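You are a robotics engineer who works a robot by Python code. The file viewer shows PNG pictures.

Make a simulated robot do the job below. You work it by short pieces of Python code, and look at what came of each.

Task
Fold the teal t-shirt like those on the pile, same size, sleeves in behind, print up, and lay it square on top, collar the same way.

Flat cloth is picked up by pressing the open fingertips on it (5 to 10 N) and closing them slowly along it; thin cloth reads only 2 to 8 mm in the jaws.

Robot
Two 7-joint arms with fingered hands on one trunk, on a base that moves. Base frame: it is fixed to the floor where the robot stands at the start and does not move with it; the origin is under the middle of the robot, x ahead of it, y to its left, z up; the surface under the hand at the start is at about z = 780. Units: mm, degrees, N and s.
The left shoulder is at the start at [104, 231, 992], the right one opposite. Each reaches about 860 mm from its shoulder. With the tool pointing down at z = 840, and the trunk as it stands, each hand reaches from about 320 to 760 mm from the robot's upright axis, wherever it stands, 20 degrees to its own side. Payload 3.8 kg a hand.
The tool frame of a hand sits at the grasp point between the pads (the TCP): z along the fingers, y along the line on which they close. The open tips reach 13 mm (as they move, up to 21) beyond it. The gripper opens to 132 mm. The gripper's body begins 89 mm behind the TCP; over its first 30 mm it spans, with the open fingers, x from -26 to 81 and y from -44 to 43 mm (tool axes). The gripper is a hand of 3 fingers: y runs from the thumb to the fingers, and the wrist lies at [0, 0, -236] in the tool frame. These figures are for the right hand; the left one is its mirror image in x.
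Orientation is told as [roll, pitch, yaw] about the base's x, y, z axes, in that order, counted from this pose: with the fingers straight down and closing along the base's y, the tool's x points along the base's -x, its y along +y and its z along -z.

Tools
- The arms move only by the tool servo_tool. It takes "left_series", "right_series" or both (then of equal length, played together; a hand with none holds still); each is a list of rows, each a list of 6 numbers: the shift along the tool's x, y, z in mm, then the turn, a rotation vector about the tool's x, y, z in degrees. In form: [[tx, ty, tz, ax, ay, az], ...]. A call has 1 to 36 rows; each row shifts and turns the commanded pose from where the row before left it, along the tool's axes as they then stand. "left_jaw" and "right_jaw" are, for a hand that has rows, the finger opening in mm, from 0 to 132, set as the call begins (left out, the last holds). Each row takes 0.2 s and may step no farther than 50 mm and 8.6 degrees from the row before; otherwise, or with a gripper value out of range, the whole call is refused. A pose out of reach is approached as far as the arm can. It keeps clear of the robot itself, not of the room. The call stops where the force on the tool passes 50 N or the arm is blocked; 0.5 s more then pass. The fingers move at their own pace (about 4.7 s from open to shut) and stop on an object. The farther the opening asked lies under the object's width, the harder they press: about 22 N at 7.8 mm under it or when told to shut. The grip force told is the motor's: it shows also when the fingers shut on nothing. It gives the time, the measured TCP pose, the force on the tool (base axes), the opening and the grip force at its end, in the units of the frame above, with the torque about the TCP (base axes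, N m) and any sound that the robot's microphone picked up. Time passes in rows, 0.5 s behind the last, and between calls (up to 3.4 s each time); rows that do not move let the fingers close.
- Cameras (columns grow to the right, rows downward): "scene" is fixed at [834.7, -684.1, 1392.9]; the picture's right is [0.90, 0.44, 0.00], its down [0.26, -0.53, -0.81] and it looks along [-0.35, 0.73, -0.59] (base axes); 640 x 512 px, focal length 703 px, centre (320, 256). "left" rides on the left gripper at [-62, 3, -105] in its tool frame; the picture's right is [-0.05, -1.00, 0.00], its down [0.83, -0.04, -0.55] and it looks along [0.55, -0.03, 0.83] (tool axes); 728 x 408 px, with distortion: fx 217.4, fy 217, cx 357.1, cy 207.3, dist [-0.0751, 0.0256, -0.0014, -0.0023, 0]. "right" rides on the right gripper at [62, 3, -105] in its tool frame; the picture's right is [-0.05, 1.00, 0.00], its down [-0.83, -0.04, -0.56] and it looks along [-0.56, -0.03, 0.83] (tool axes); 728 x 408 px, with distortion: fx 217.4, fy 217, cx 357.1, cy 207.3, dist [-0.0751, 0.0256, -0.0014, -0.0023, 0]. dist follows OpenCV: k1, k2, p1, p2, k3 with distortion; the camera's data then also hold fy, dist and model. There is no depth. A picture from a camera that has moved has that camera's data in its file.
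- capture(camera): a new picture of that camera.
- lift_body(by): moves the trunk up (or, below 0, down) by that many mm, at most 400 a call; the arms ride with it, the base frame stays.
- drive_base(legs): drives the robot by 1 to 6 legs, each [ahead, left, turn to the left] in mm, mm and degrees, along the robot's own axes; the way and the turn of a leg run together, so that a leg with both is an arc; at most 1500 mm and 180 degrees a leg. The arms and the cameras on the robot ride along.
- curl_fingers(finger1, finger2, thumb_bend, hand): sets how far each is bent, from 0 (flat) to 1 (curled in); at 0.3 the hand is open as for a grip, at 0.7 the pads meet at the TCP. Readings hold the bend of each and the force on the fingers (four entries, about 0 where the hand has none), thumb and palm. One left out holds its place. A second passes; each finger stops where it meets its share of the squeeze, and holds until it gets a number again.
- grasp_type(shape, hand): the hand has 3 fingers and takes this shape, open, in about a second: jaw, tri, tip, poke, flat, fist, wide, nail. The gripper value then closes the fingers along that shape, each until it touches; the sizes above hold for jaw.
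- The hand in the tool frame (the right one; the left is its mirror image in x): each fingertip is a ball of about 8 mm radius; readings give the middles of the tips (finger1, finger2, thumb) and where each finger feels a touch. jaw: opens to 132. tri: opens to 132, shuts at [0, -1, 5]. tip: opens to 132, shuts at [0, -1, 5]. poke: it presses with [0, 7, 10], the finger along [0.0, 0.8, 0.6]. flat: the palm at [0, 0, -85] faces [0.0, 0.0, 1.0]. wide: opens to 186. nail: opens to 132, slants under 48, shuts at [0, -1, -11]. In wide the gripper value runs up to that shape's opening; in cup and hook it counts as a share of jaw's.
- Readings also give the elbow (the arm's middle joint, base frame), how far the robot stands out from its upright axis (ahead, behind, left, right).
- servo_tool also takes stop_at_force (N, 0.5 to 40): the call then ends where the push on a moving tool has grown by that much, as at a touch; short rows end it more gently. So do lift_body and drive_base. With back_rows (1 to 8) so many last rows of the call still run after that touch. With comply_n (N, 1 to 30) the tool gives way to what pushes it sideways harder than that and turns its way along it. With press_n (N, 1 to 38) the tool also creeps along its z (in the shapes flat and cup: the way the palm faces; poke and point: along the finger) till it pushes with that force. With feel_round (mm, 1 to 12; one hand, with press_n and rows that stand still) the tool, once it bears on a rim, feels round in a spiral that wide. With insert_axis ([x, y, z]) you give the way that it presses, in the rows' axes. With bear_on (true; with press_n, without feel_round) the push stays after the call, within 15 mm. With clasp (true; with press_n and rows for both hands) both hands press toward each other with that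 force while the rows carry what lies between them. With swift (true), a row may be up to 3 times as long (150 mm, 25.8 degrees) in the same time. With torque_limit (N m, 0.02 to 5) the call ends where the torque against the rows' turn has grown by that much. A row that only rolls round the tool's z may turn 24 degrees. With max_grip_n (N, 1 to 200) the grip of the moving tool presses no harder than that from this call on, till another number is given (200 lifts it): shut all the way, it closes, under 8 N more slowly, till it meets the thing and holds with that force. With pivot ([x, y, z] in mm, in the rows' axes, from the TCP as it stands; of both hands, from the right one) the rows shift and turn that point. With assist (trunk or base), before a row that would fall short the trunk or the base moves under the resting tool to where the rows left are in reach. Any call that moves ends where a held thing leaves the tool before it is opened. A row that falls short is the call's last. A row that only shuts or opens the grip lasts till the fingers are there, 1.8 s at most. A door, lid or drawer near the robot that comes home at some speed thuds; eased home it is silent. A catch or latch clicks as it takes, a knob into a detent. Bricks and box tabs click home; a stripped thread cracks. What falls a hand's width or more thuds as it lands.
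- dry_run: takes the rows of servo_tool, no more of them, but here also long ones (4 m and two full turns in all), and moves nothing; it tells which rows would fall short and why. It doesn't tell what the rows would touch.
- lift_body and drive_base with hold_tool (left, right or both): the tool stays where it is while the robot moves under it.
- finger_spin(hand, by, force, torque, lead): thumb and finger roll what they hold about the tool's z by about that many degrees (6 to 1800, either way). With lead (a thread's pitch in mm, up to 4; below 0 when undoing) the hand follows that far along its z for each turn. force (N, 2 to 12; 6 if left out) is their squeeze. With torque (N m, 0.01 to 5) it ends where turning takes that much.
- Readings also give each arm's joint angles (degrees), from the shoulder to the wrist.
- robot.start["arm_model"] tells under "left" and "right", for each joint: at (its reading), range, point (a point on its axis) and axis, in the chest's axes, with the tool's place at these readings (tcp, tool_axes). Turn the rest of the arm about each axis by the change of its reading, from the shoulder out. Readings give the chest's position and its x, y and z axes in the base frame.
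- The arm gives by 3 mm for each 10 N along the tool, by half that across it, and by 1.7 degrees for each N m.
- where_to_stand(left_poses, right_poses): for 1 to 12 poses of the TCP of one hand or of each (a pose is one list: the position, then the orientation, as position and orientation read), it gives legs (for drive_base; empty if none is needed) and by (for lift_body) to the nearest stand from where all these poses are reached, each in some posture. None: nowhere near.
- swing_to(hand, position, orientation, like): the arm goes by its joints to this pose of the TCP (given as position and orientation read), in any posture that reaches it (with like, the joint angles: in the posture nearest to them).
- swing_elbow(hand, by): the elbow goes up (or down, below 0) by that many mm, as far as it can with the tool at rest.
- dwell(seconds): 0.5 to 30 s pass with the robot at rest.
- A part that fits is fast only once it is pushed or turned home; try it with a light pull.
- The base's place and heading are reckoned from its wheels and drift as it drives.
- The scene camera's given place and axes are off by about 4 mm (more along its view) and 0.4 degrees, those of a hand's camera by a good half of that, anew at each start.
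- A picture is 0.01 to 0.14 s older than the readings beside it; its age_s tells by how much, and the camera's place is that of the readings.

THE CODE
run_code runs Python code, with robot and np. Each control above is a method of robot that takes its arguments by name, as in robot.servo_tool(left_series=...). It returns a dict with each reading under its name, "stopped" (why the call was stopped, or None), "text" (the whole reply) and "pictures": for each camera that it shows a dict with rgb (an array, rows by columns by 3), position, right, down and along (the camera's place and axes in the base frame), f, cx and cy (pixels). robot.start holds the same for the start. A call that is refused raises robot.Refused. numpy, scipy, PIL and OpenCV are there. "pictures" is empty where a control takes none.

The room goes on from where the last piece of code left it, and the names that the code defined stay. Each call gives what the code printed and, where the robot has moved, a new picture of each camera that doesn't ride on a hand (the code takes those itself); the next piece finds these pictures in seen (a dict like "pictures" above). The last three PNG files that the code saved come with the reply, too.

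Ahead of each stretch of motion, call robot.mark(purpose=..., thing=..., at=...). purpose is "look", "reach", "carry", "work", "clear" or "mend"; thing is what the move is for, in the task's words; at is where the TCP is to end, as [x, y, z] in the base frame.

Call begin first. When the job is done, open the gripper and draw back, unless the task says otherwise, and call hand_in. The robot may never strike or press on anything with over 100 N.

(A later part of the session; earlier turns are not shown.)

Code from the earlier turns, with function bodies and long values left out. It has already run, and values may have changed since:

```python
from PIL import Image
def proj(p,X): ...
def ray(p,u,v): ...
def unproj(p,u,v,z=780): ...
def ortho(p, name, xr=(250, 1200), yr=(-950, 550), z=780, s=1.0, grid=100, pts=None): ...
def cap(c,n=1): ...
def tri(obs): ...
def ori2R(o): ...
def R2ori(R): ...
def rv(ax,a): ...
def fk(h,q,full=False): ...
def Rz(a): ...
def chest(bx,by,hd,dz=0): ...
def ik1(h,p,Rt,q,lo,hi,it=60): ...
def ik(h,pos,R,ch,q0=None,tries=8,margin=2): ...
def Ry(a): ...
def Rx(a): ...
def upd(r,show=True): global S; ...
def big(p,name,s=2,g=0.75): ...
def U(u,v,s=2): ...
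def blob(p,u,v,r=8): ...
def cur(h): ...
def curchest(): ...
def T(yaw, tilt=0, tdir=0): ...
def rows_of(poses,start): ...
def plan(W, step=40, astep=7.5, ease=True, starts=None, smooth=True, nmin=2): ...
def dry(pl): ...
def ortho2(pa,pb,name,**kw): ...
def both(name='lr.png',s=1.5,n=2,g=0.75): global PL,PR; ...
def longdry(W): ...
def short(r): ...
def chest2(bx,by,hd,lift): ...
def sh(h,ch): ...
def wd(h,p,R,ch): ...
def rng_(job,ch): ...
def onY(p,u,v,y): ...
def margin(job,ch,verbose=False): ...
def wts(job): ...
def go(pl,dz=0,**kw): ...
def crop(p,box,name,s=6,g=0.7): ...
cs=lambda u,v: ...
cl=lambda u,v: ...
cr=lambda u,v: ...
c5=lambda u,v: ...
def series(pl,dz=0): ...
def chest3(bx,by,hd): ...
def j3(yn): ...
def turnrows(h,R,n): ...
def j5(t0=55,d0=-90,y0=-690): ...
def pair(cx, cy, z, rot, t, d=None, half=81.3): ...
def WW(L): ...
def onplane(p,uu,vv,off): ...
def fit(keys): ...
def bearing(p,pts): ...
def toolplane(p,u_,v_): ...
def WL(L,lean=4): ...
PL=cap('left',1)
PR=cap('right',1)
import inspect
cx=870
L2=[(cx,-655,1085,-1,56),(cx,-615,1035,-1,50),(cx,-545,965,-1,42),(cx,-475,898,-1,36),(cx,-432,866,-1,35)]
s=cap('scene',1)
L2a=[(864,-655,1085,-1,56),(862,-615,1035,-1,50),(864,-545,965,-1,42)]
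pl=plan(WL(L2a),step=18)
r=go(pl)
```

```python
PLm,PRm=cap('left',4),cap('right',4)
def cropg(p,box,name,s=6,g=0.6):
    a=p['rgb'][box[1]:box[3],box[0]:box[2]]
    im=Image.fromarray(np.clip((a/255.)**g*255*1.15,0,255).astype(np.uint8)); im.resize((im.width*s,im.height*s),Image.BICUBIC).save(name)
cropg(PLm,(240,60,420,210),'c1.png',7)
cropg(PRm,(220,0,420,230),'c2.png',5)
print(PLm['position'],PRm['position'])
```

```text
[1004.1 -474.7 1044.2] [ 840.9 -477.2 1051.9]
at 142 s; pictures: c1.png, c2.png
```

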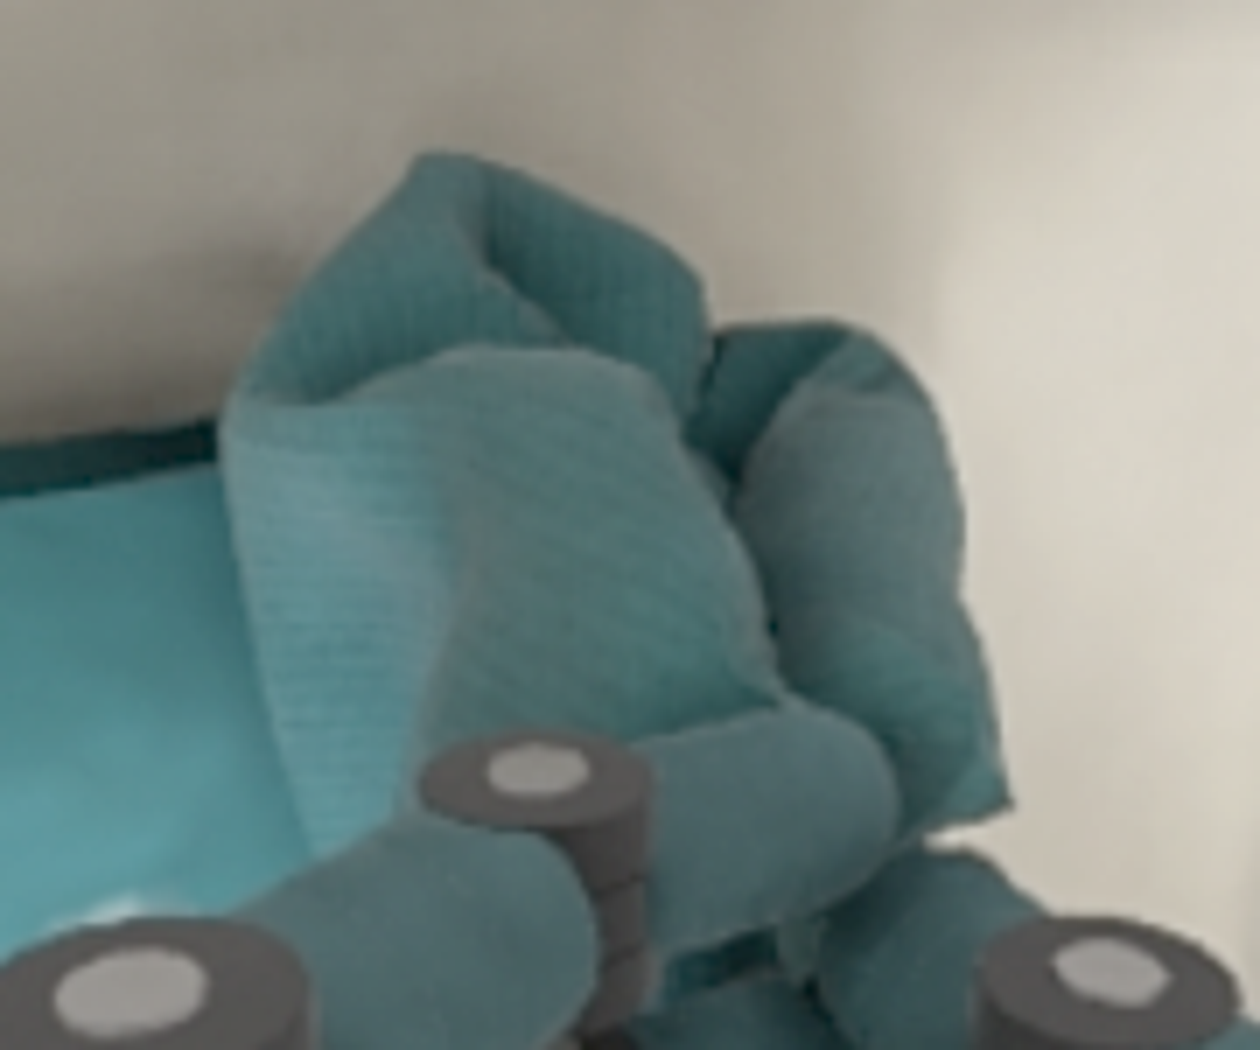

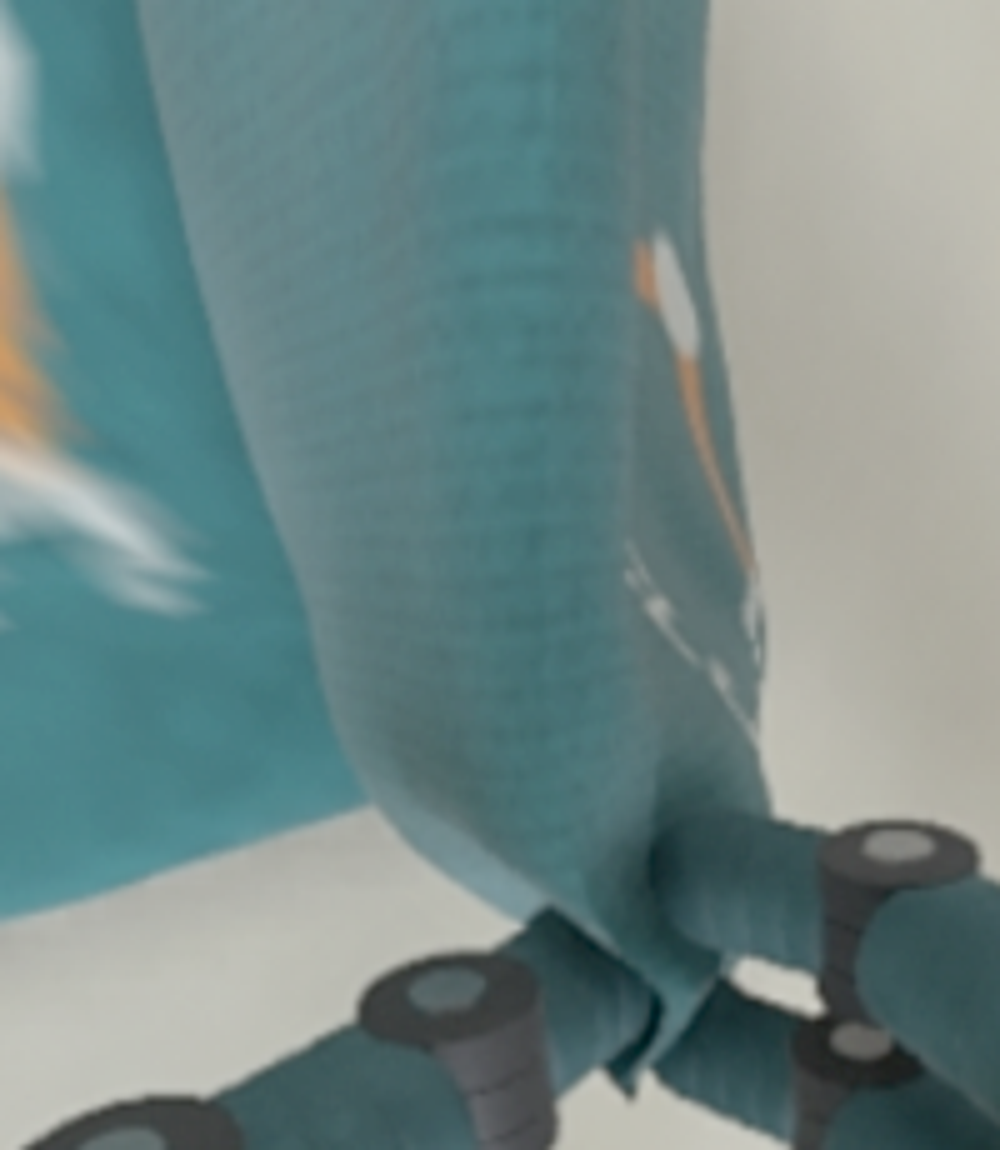

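```python
L2b=[(865,-480,903,-1,37),(866,-448,876,-1,35)]
pl=plan(WL(L2b),step=18); print(len(pl['left']), short(robot.dry_run(**series(pl))))
r=go(pl)
PLm,PRm=cap('left',3),cap('right',3)
both('now.png',2,2)
ortho2(PL,PR,'o.png',xr=(680,1060),yr=(-760,-330),z=842,s=2,grid=50) 
```

```text
10 every row is in reach
t 144.1 stopped None base [286.9, -214.7, -38.2] chest [324.1, -244.4, 1044.6]
  left [947.7, -449.5, 876.6] [-34.8, -4.2, -0.7] F [0.0, -0.4, 0.1] w 0.9 g 21.7 q [88.1, 70.6, -43.3, 87.9, -89.7, 67.1, -18.9]
  right [784.2, -446.1, 878.4] [34.8, 4.3, 178.5] F [0.3, 0.2, -0.1] w 5.0 g 21.7 q [143.4, 1.6, -102.1, 56.0, -84.7, 94.7, -45.9]
at 144 s; pictures: scene, now.png, o.png
```

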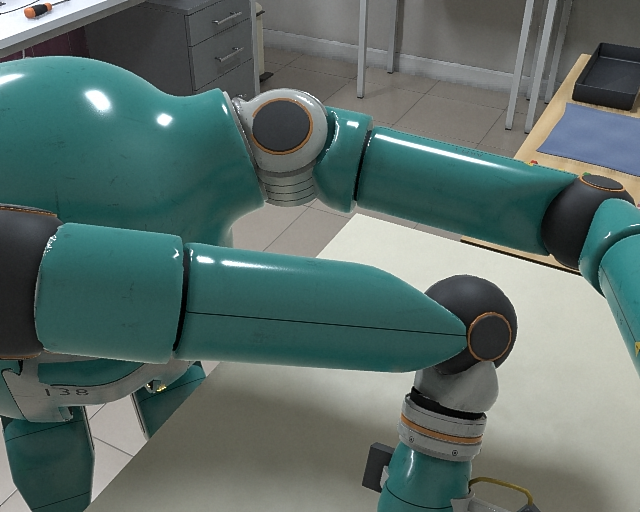

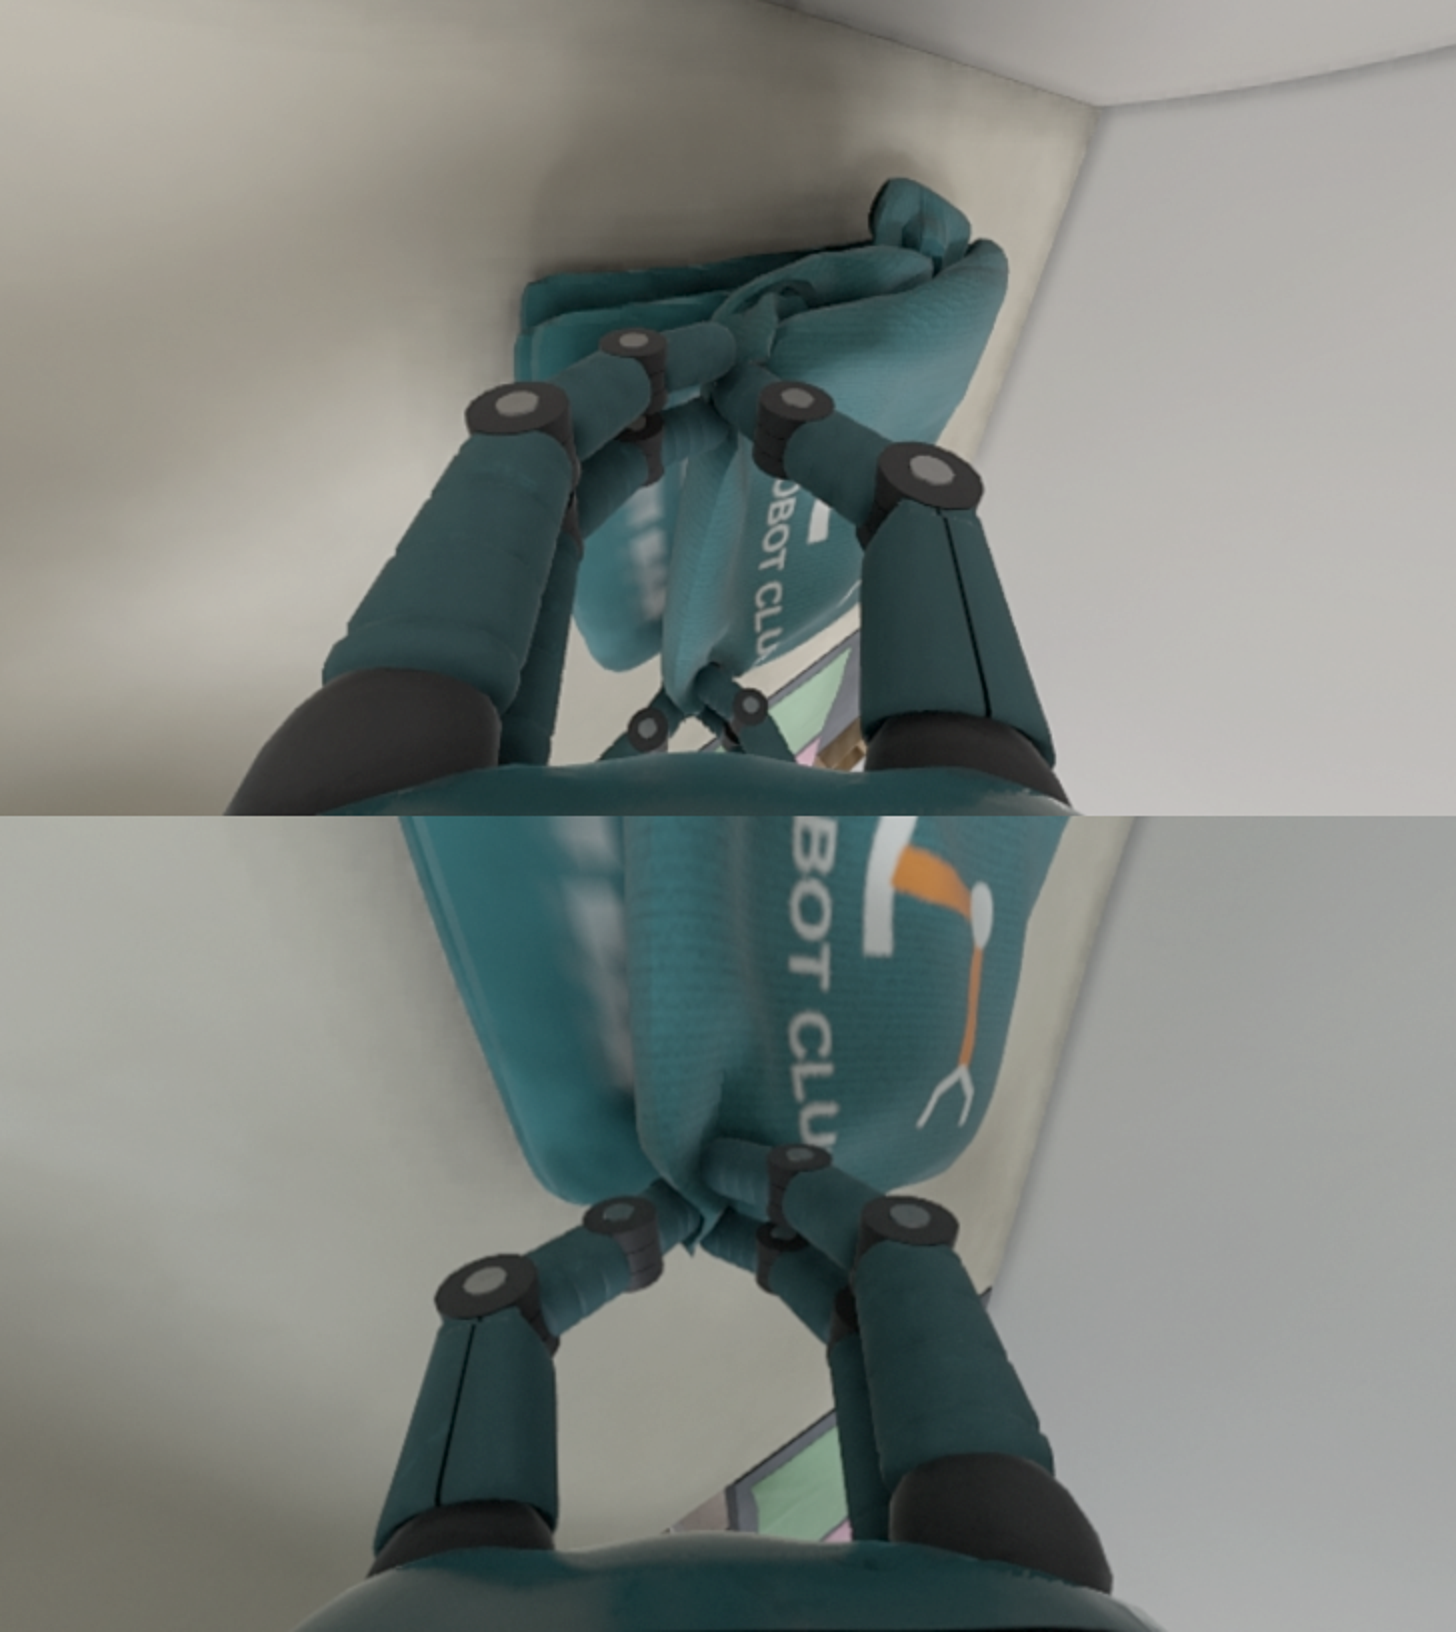

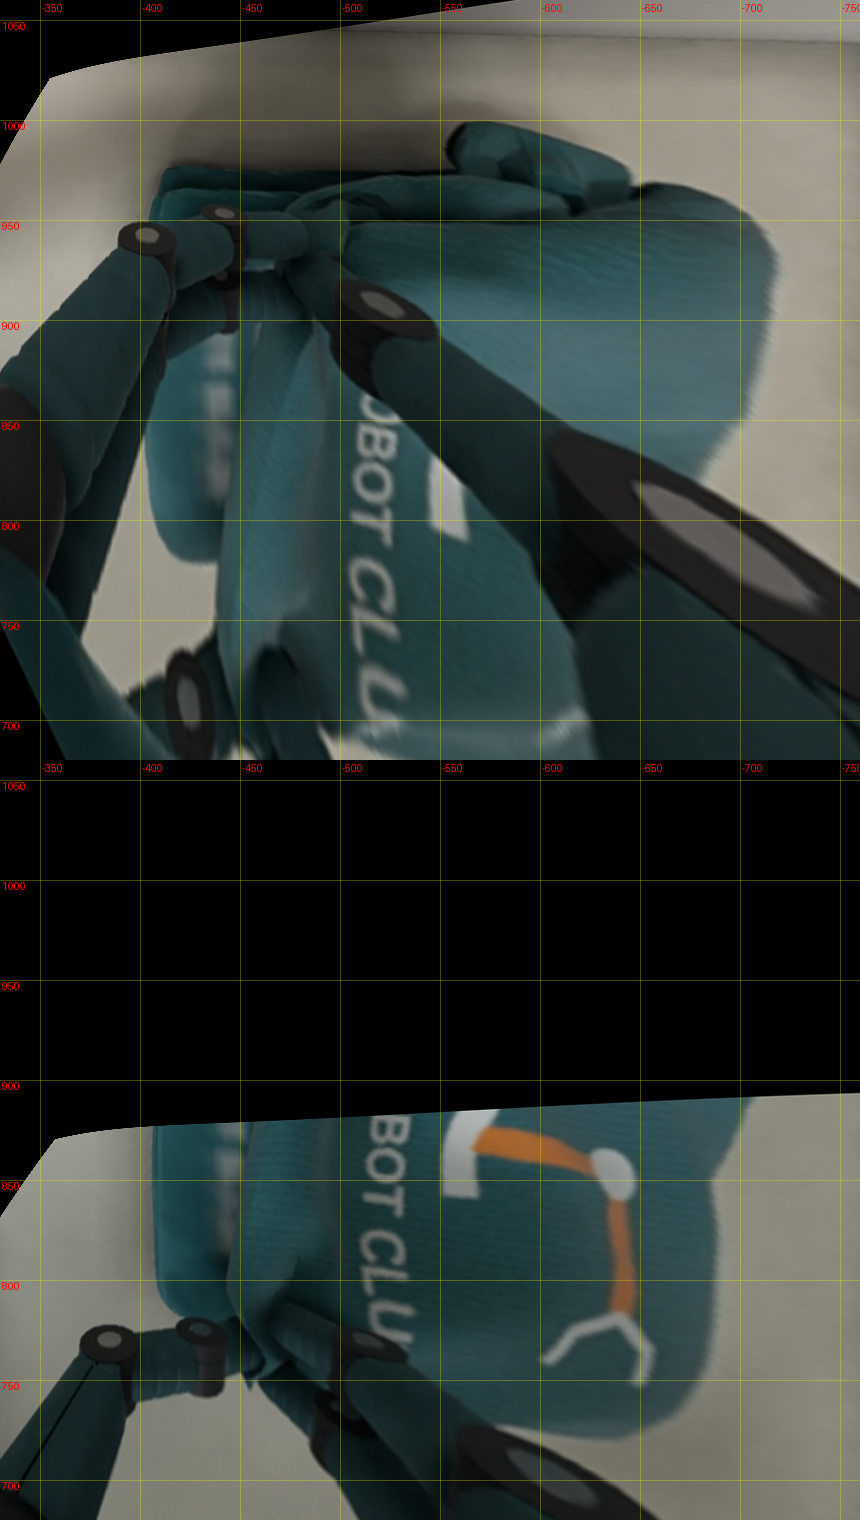

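```python
cropg(PLm,(330,70,520,240),'c1.png',7)
cropg(PLm,(330,200,450,350),'c2.png',7)
cropg(PRm,(300,0,540,230),'c3.png',5)
print(PLm['position'],PRm['position'])
```

```text
[1003.9 -387.8  965.6] [ 841.  -390.5  970.9]
at 144 s; pictures: c1.png, c2.png, c3.png
```

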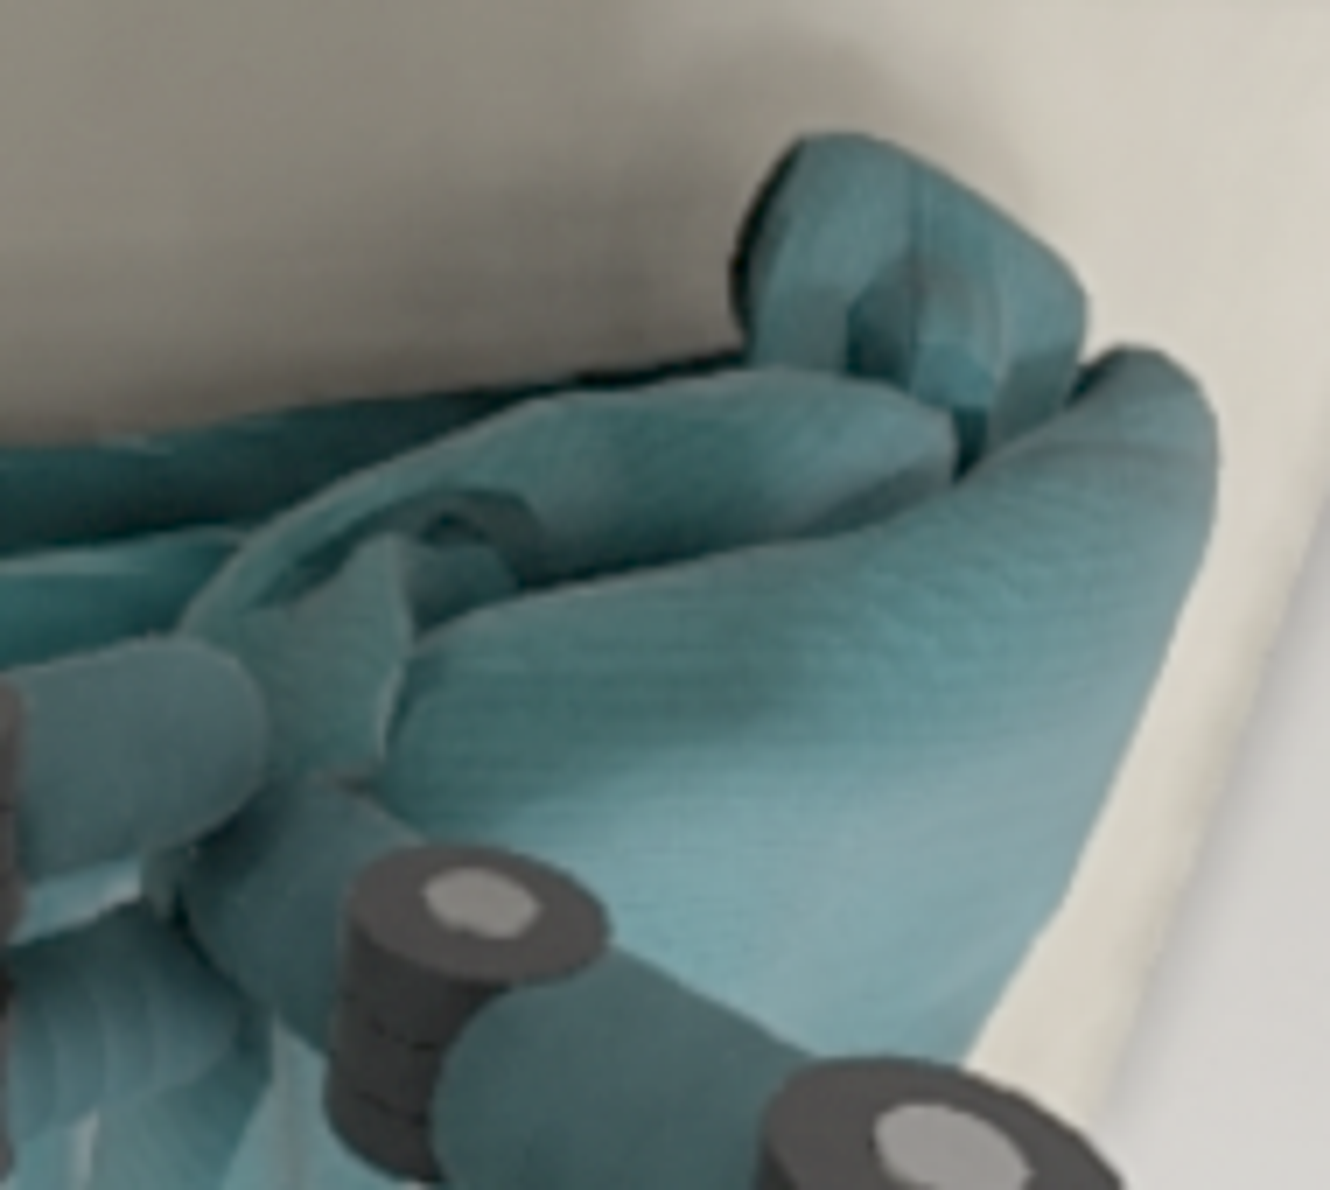

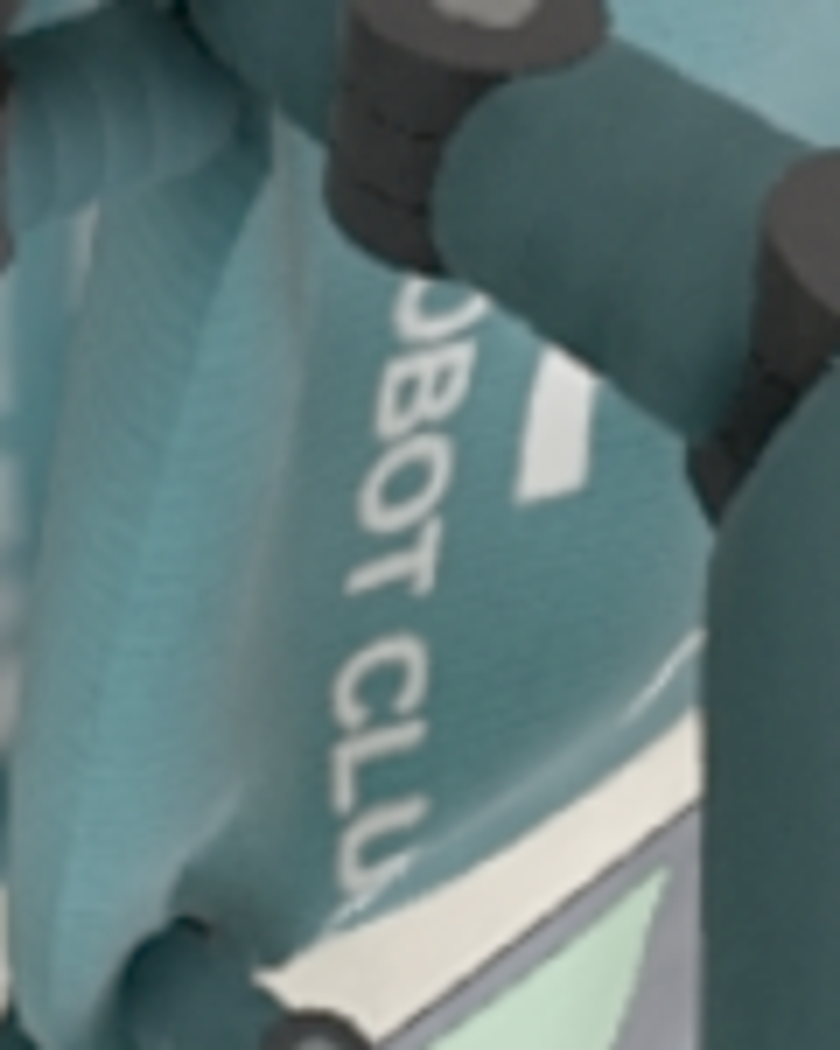

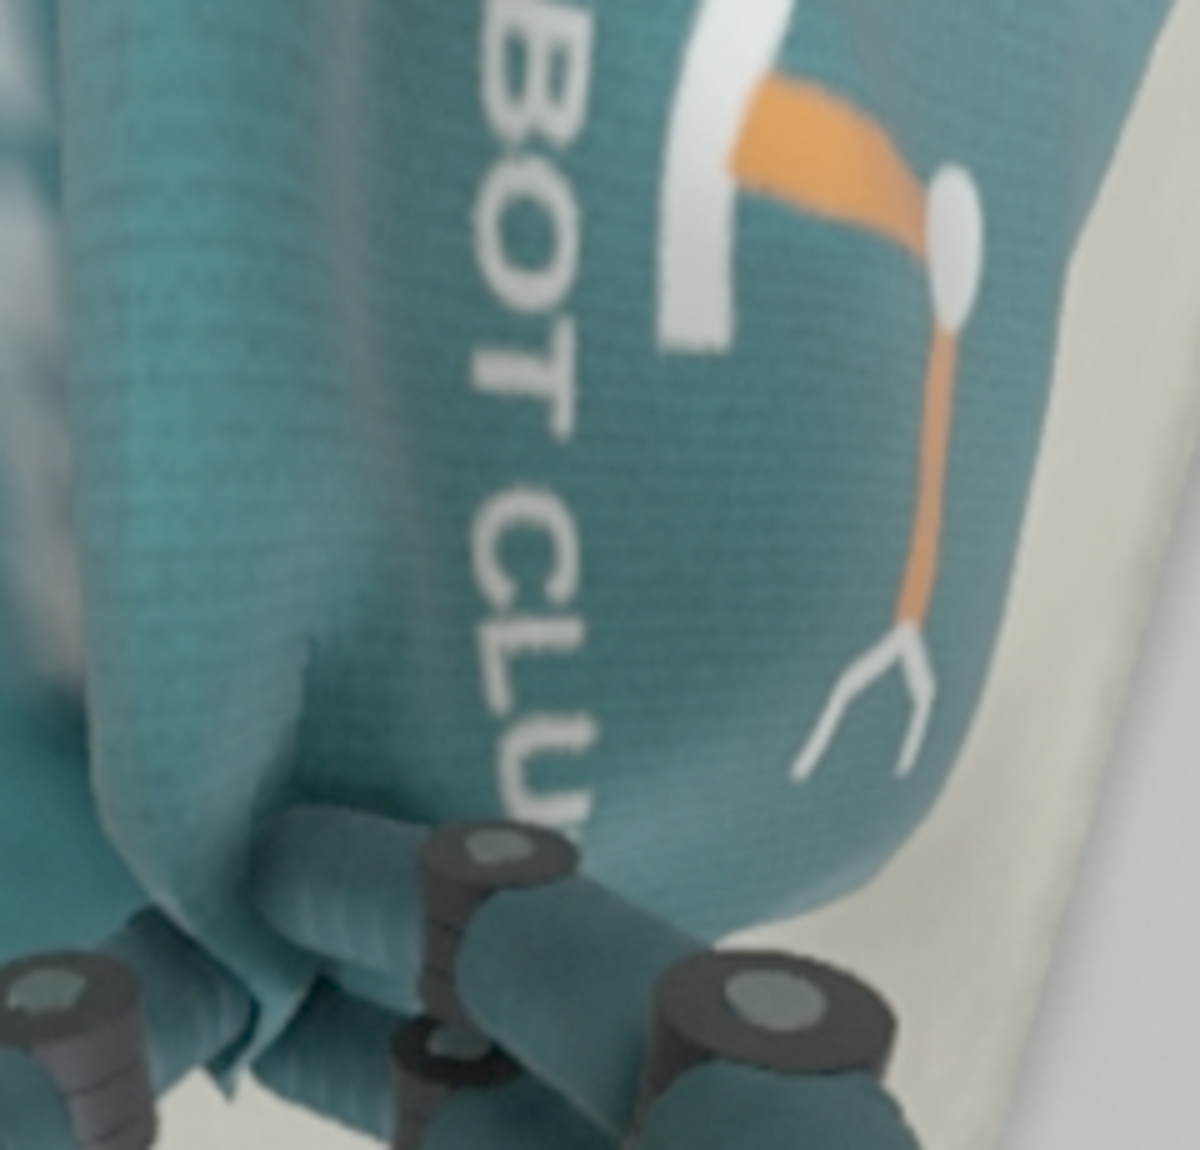

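```python
off=np.array([6,-5,4.])
PR2=dict(PRm); PR2['position']=PRm['position']-off
def l2(u,v): return (330+u/7-.5,200+v/7-.5)
def r3(u,v): return (300+u/5-.5,v/5-.5)
for n,a,b in [('base c1',(517,503),(660,350)),('base c2',(585,490),(730,350)),('claw tip',(625,712),(797,778)),('T foot',(350,585),(475,372)),('U bottom',(350,890),(505,775)),('O mid',(405,488),(525,240))]:
    print(n,tri([(PLm,*l2(*a)),(PR2,*r3(*b))]))
def l1(u,v): return (330+u/7-.5,70+v/7-.5)
for n,a in [('lump top',(840,135)),('lump left',(735,280)),('lump right',(1085,305)),('shoulder',(1130,348)),('sh2',(1215,440)),('hem side',(790,368))]:
    print(n,[unproj(PLm,*l1(*a),z).round(0) for z in (800,820,840,860)])
```

```text
base c1 (array([ 835.7, -514.7,  864.6]), [1.0, 1.0])
base c2 (array([ 834.8, -525.2,  867.8]), [1.4, 1.4])
claw tip (array([ 774.1, -542.2,  873.2]), [1.4, 1.4])
T foot (array([ 835.5, -485.3,  862. ]), [0.9, 0.9])
U bottom (array([ 793.9, -474. ,  878.1]), [1.8, 1.8])
O mid (array([ 848.2, -494.6,  861.2]), [1.0, 1.0])
lump top [array([ 998., -632.,  800.]), array([ 999., -603.,  820.]), array([ 999., -573.,  840.]), array([1000., -544.,  860.])]
lump left [array([ 977., -610.,  800.]), array([ 980., -583.,  820.]), array([ 983., -557.,  840.]), array([ 987., -530.,  860.])]
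lump right [array([ 966., -729.,  800.]), array([ 971., -688.,  820.]), array([ 976., -647.,  840.]), array([ 980., -605.,  860.])]
shoulder [array([ 956., -754.,  800.]), array([ 962., -710.,  820.]), array([ 968., -666.,  840.]), array([ 974., -622.,  860.])]
sh2 [array([ 930., -814.,  800.]), array([ 939., -762.,  820.]), array([ 948., -711.,  840.]), array([ 957., -659.,  860.])]
hem side [array([ 961., -629.,  800.]), array([ 967., -600.,  820.]), array([ 972., -571.,  840.]), array([ 977., -542.,  860.])]
at 144 s; pictures: none, as the robot has not moved
```

```python
import os,time,glob
print(os.getcwd())
for f in sorted(glob.glob('*.png'),key=os.path.getmtime): print(f,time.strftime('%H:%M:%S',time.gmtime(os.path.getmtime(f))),end=' | ')
print()
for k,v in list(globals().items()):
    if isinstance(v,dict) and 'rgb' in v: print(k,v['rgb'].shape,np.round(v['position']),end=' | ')
```

```text
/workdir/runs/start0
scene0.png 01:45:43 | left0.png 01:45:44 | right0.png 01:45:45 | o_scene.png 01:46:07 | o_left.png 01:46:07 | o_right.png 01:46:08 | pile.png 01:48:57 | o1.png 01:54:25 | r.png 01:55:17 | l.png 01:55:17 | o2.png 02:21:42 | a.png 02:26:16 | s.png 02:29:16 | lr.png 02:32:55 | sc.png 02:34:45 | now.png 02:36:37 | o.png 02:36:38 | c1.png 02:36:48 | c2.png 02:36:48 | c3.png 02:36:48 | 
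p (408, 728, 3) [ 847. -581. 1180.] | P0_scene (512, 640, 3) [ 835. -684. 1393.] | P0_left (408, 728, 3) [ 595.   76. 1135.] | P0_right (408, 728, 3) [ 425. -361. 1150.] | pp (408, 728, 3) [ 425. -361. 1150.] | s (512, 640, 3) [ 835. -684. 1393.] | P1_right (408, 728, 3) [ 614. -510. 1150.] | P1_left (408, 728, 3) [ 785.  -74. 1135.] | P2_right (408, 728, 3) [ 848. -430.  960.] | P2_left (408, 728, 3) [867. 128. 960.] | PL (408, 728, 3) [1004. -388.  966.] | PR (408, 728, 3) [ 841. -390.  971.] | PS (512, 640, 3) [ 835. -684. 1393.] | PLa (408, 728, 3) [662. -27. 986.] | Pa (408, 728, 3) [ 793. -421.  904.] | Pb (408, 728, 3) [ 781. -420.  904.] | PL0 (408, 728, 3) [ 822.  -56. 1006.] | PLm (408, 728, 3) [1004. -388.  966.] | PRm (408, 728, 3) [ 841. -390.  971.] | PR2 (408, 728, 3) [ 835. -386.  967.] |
at 144 s; pictures: none, as the robot has not moved
```

View /workdir/runs/start0/o_scene.png

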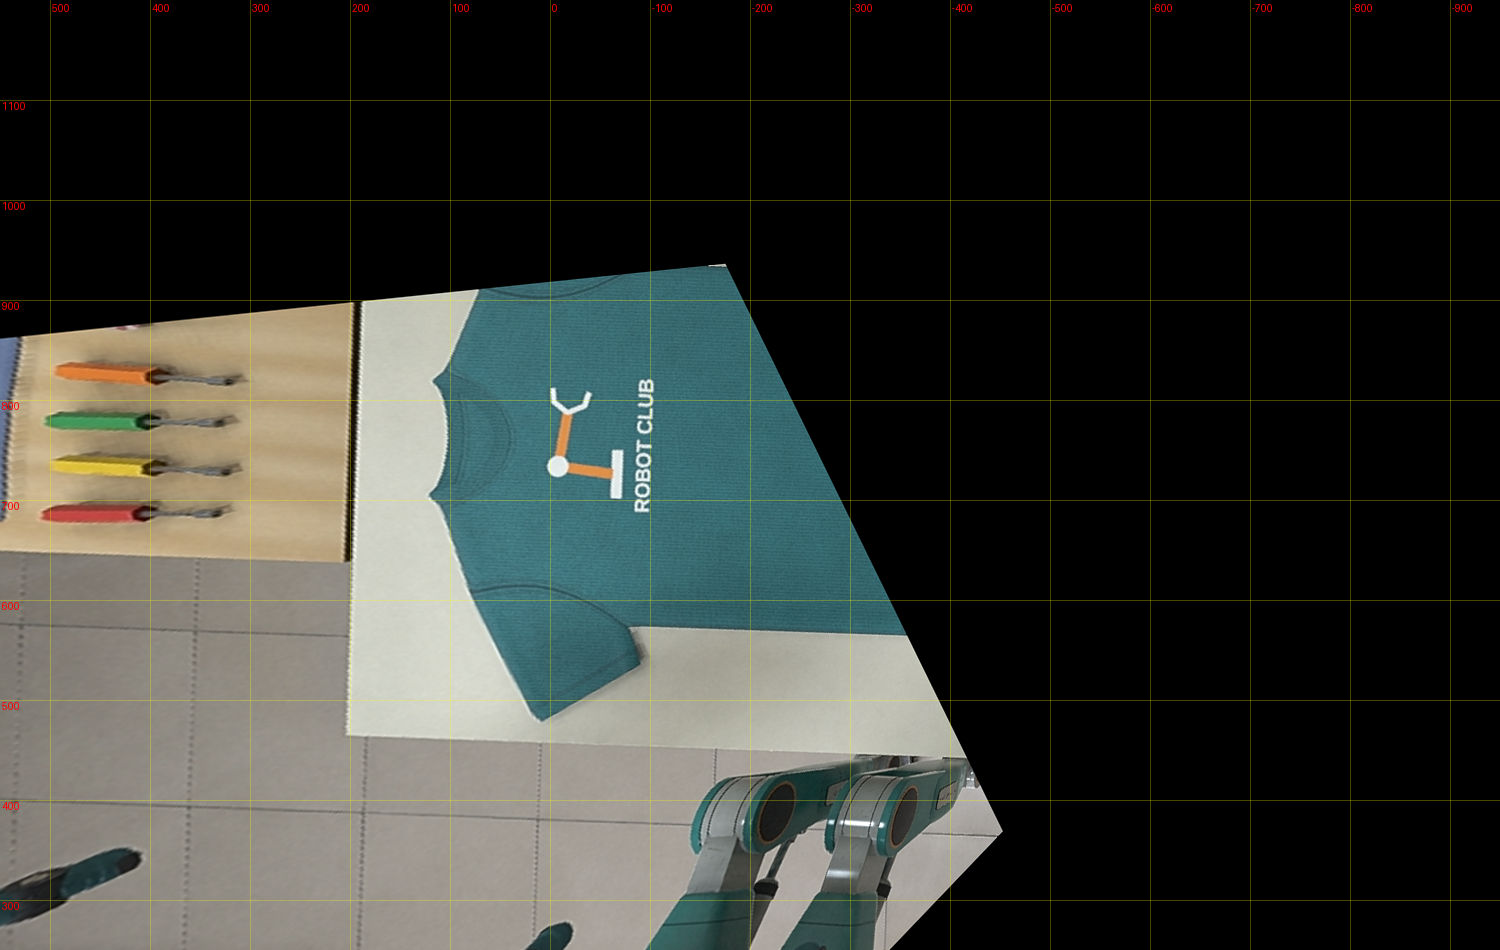

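View /workdir/runs/start0/scene0.png

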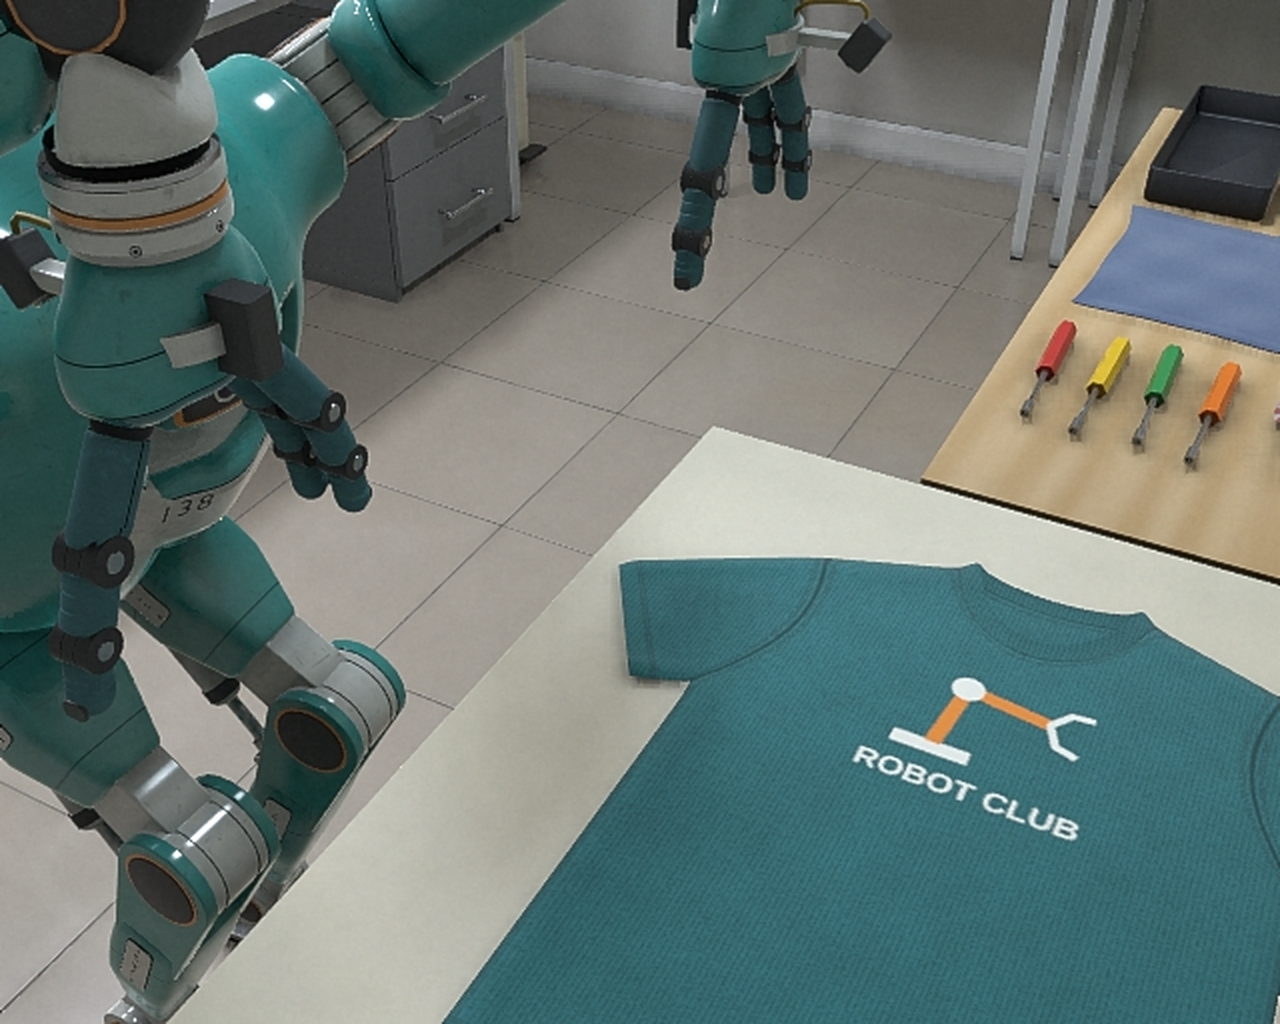

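View /workdir/runs/start0/o2.png

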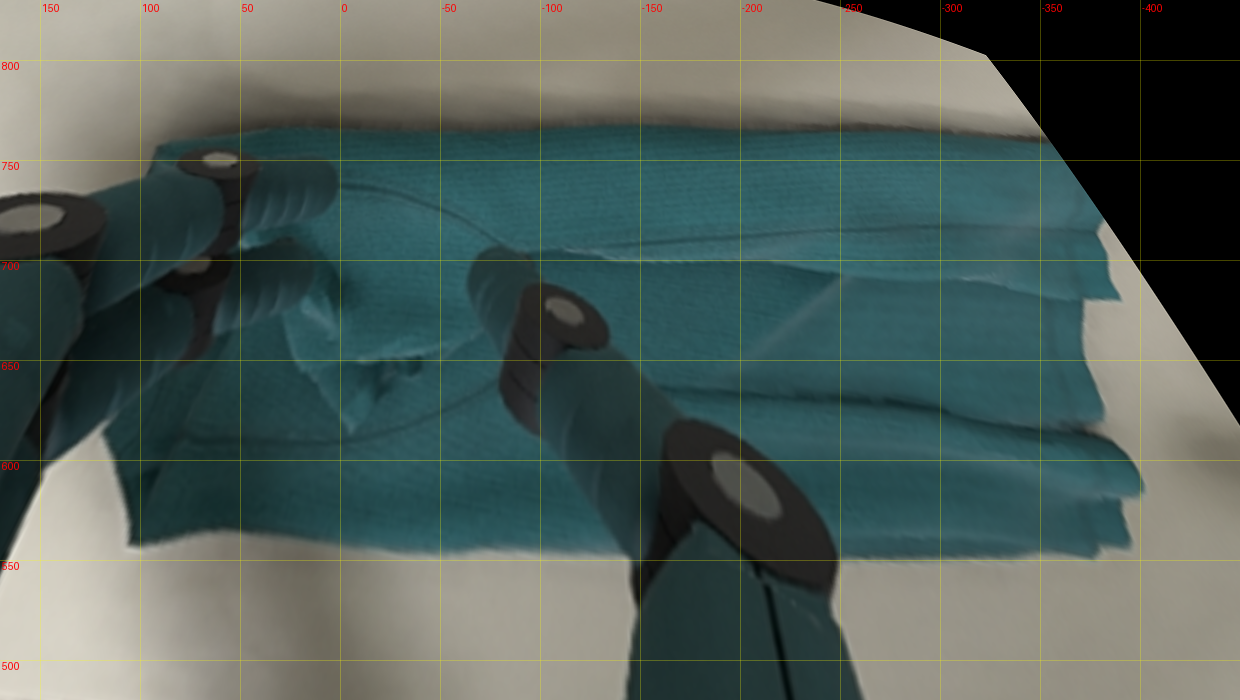

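View /workdir/runs/start0/o1.png

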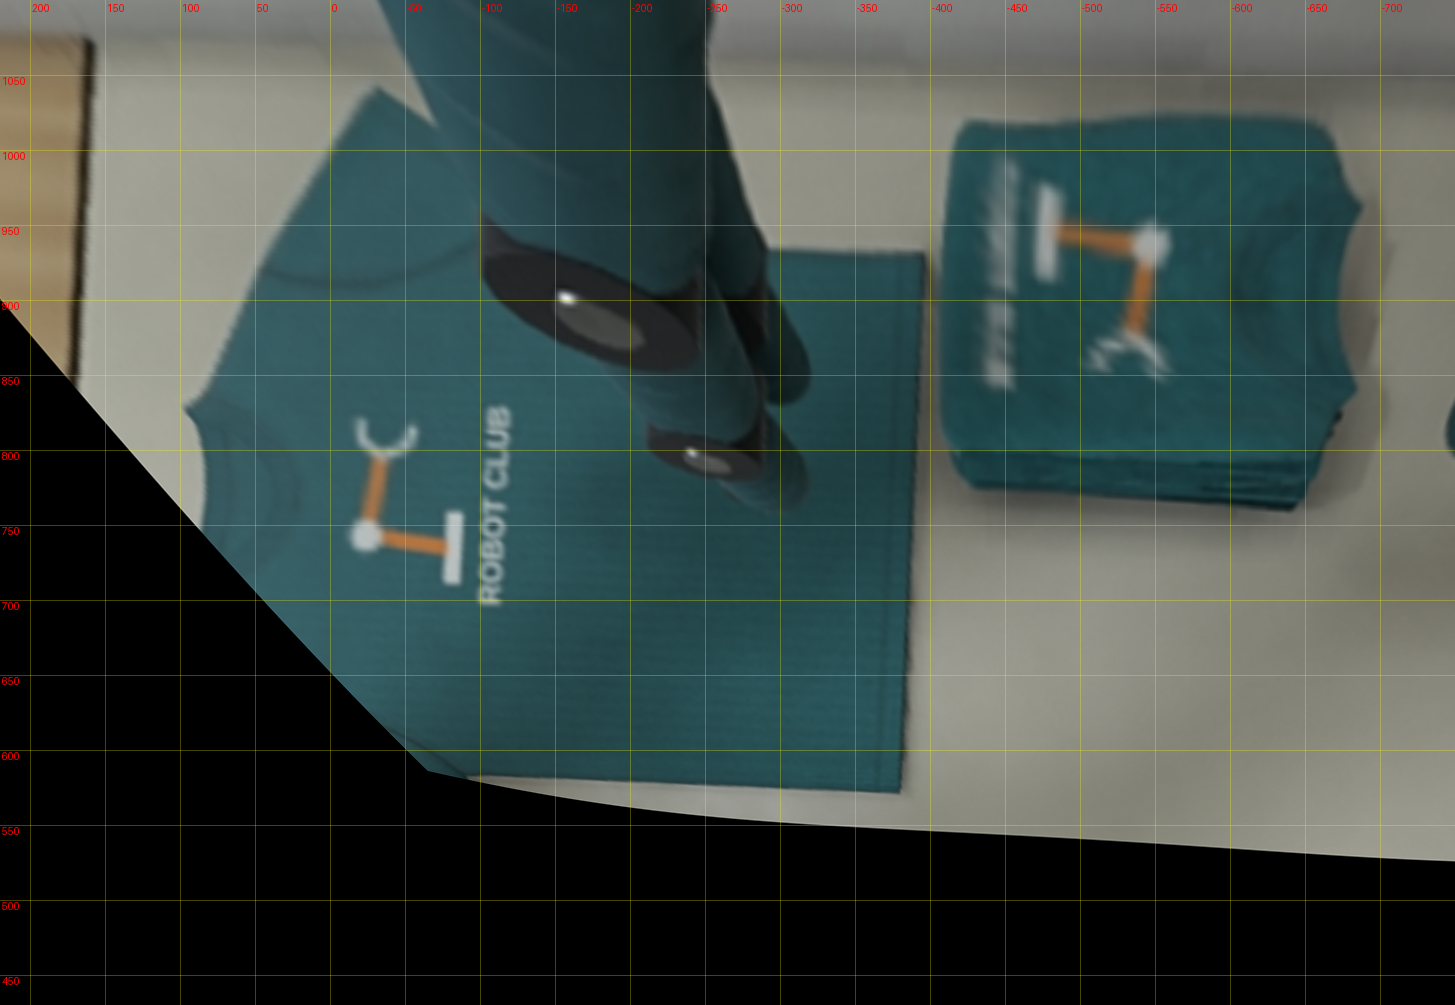

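View /workdir/runs/start0/pile.png

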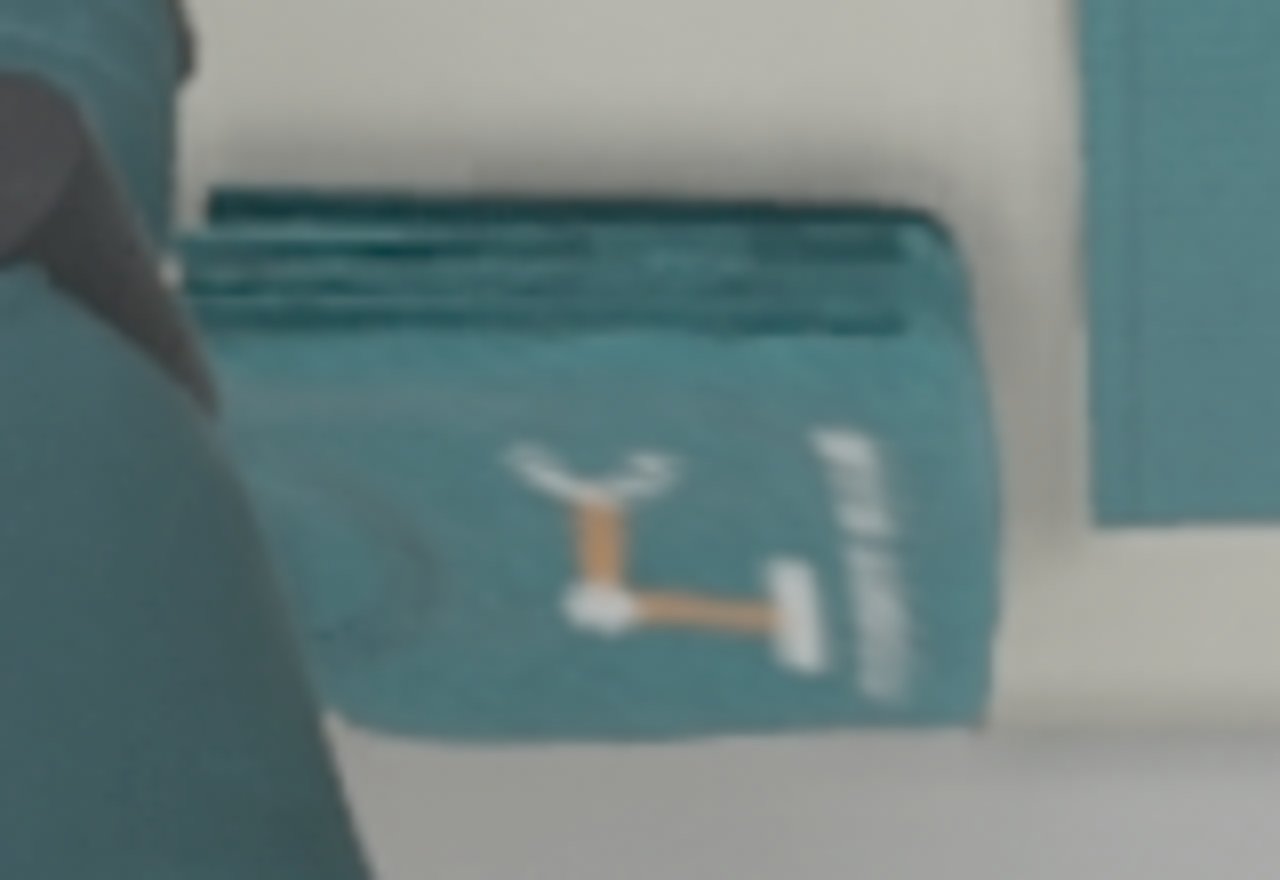

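```python
def W2(L,half=81.3):
    # items: cx,cy,z,rot,tilt(toward -y),lean(toward +x)
    W={'left':[],'right':[]}
    for it in L:
        cx,cy,z,rot,t,ln=it[:6]; hf=it[6] if len(it)>6 else half
        a,b=pair(cx,cy,z,rot,t,half=hf)
        W['left'].append((a[0],Ry(-ln)@a[1])); W['right'].append((b[0],Ry(-ln)@b[1]))
    return W
for end in [(874,-118,820,-1,4,16),(874,-112,820,-1,-4,20),(874,-125,820,-1,10,20)]:
    L=[(868,-400,874,-1,32,6),(872,-300,862,-1,22,10),(874,-200,845,-1,12,14),end]
    pl=plan(W2(L),step=24); print(len(pl['left']),short(robot.dry_run(**series(pl))))
print(robot.start['chest position'],robot.start['chest axes'],robot.start['stands out'])
```

```text
17 right hand would fall short: row 14, 15, 16, 17 (row 14: joint 2 at its end (1 is at the shoulder); short by 7.0 mm and 0.0 degrees; no clear posture 
17 every row is in reach
16 right hand would fall short: row 13, 14, 15, 16 (row 13: joint 2 at its end (1 is at the shoulder); short by 4.0 mm and 0.0 degrees; no clear posture 
[59.7, 0.2, 976.3] [[0.8282, 0.0, -0.5604], [0.0, 1.0, 0.0], [0.5604, 0.0, 0.8282]] [620.0, 300.0, 370.0, 550.0]
at 144 s; pictures: scene
```

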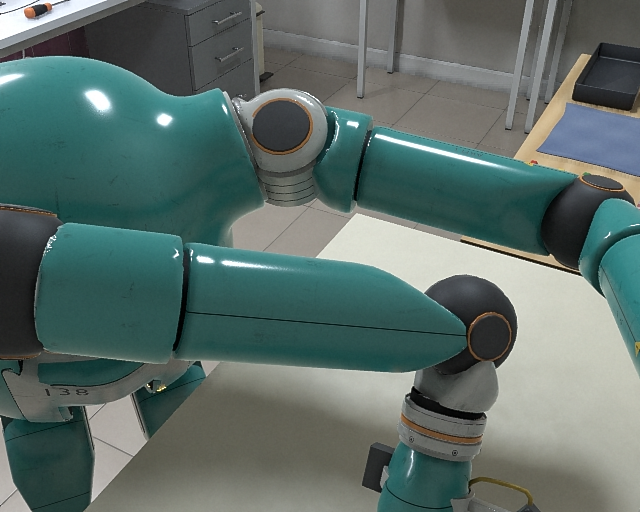

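```python
L=[(868,-400,874,-1,32,6),(872,-300,862,-1,22,10),(874,-200,845,-1,10,15),(874,-112,820,-1,-4,20)]
pl=plan(W2(L),step=21); rr=robot.dry_run(**series(pl)); print(len(pl['left']),short(rr))
if 'every row' in rr['text']:
    robot.mark(purpose='mend',thing='teal t-shirt',at=[955,-113,820])
    go(pl)
    both('now.png',2,2)
    ortho2(PL,PR,'o.png',xr=(680,1060),yr=(-680,-40),z=805,s=1.8,grid=50)
```

```text
19 every row is in reach
t 148.4 stopped None base [286.9, -214.6, -38.2] chest [324.1, -244.4, 1044.6]
  left [953.8, -112.9, 819.9] [3.9, -19.6, -0.4] F [-0.4, -0.2, 0.2] w 0.9 g 21.6 q [63.9, 111.8, -46.4, 116.9, -99.2, 68.1, -15.3]
  right [791.7, -110.8, 822.8] [-4.5, 20.2, 178.3] F [0.7, 0.1, -0.3] w 5.3 g 21.7 q [142.0, -20.7, -86.2, 46.7, -86.1, 65.7, -27.9]
at 149 s; pictures: scene, now.png, o.png
```

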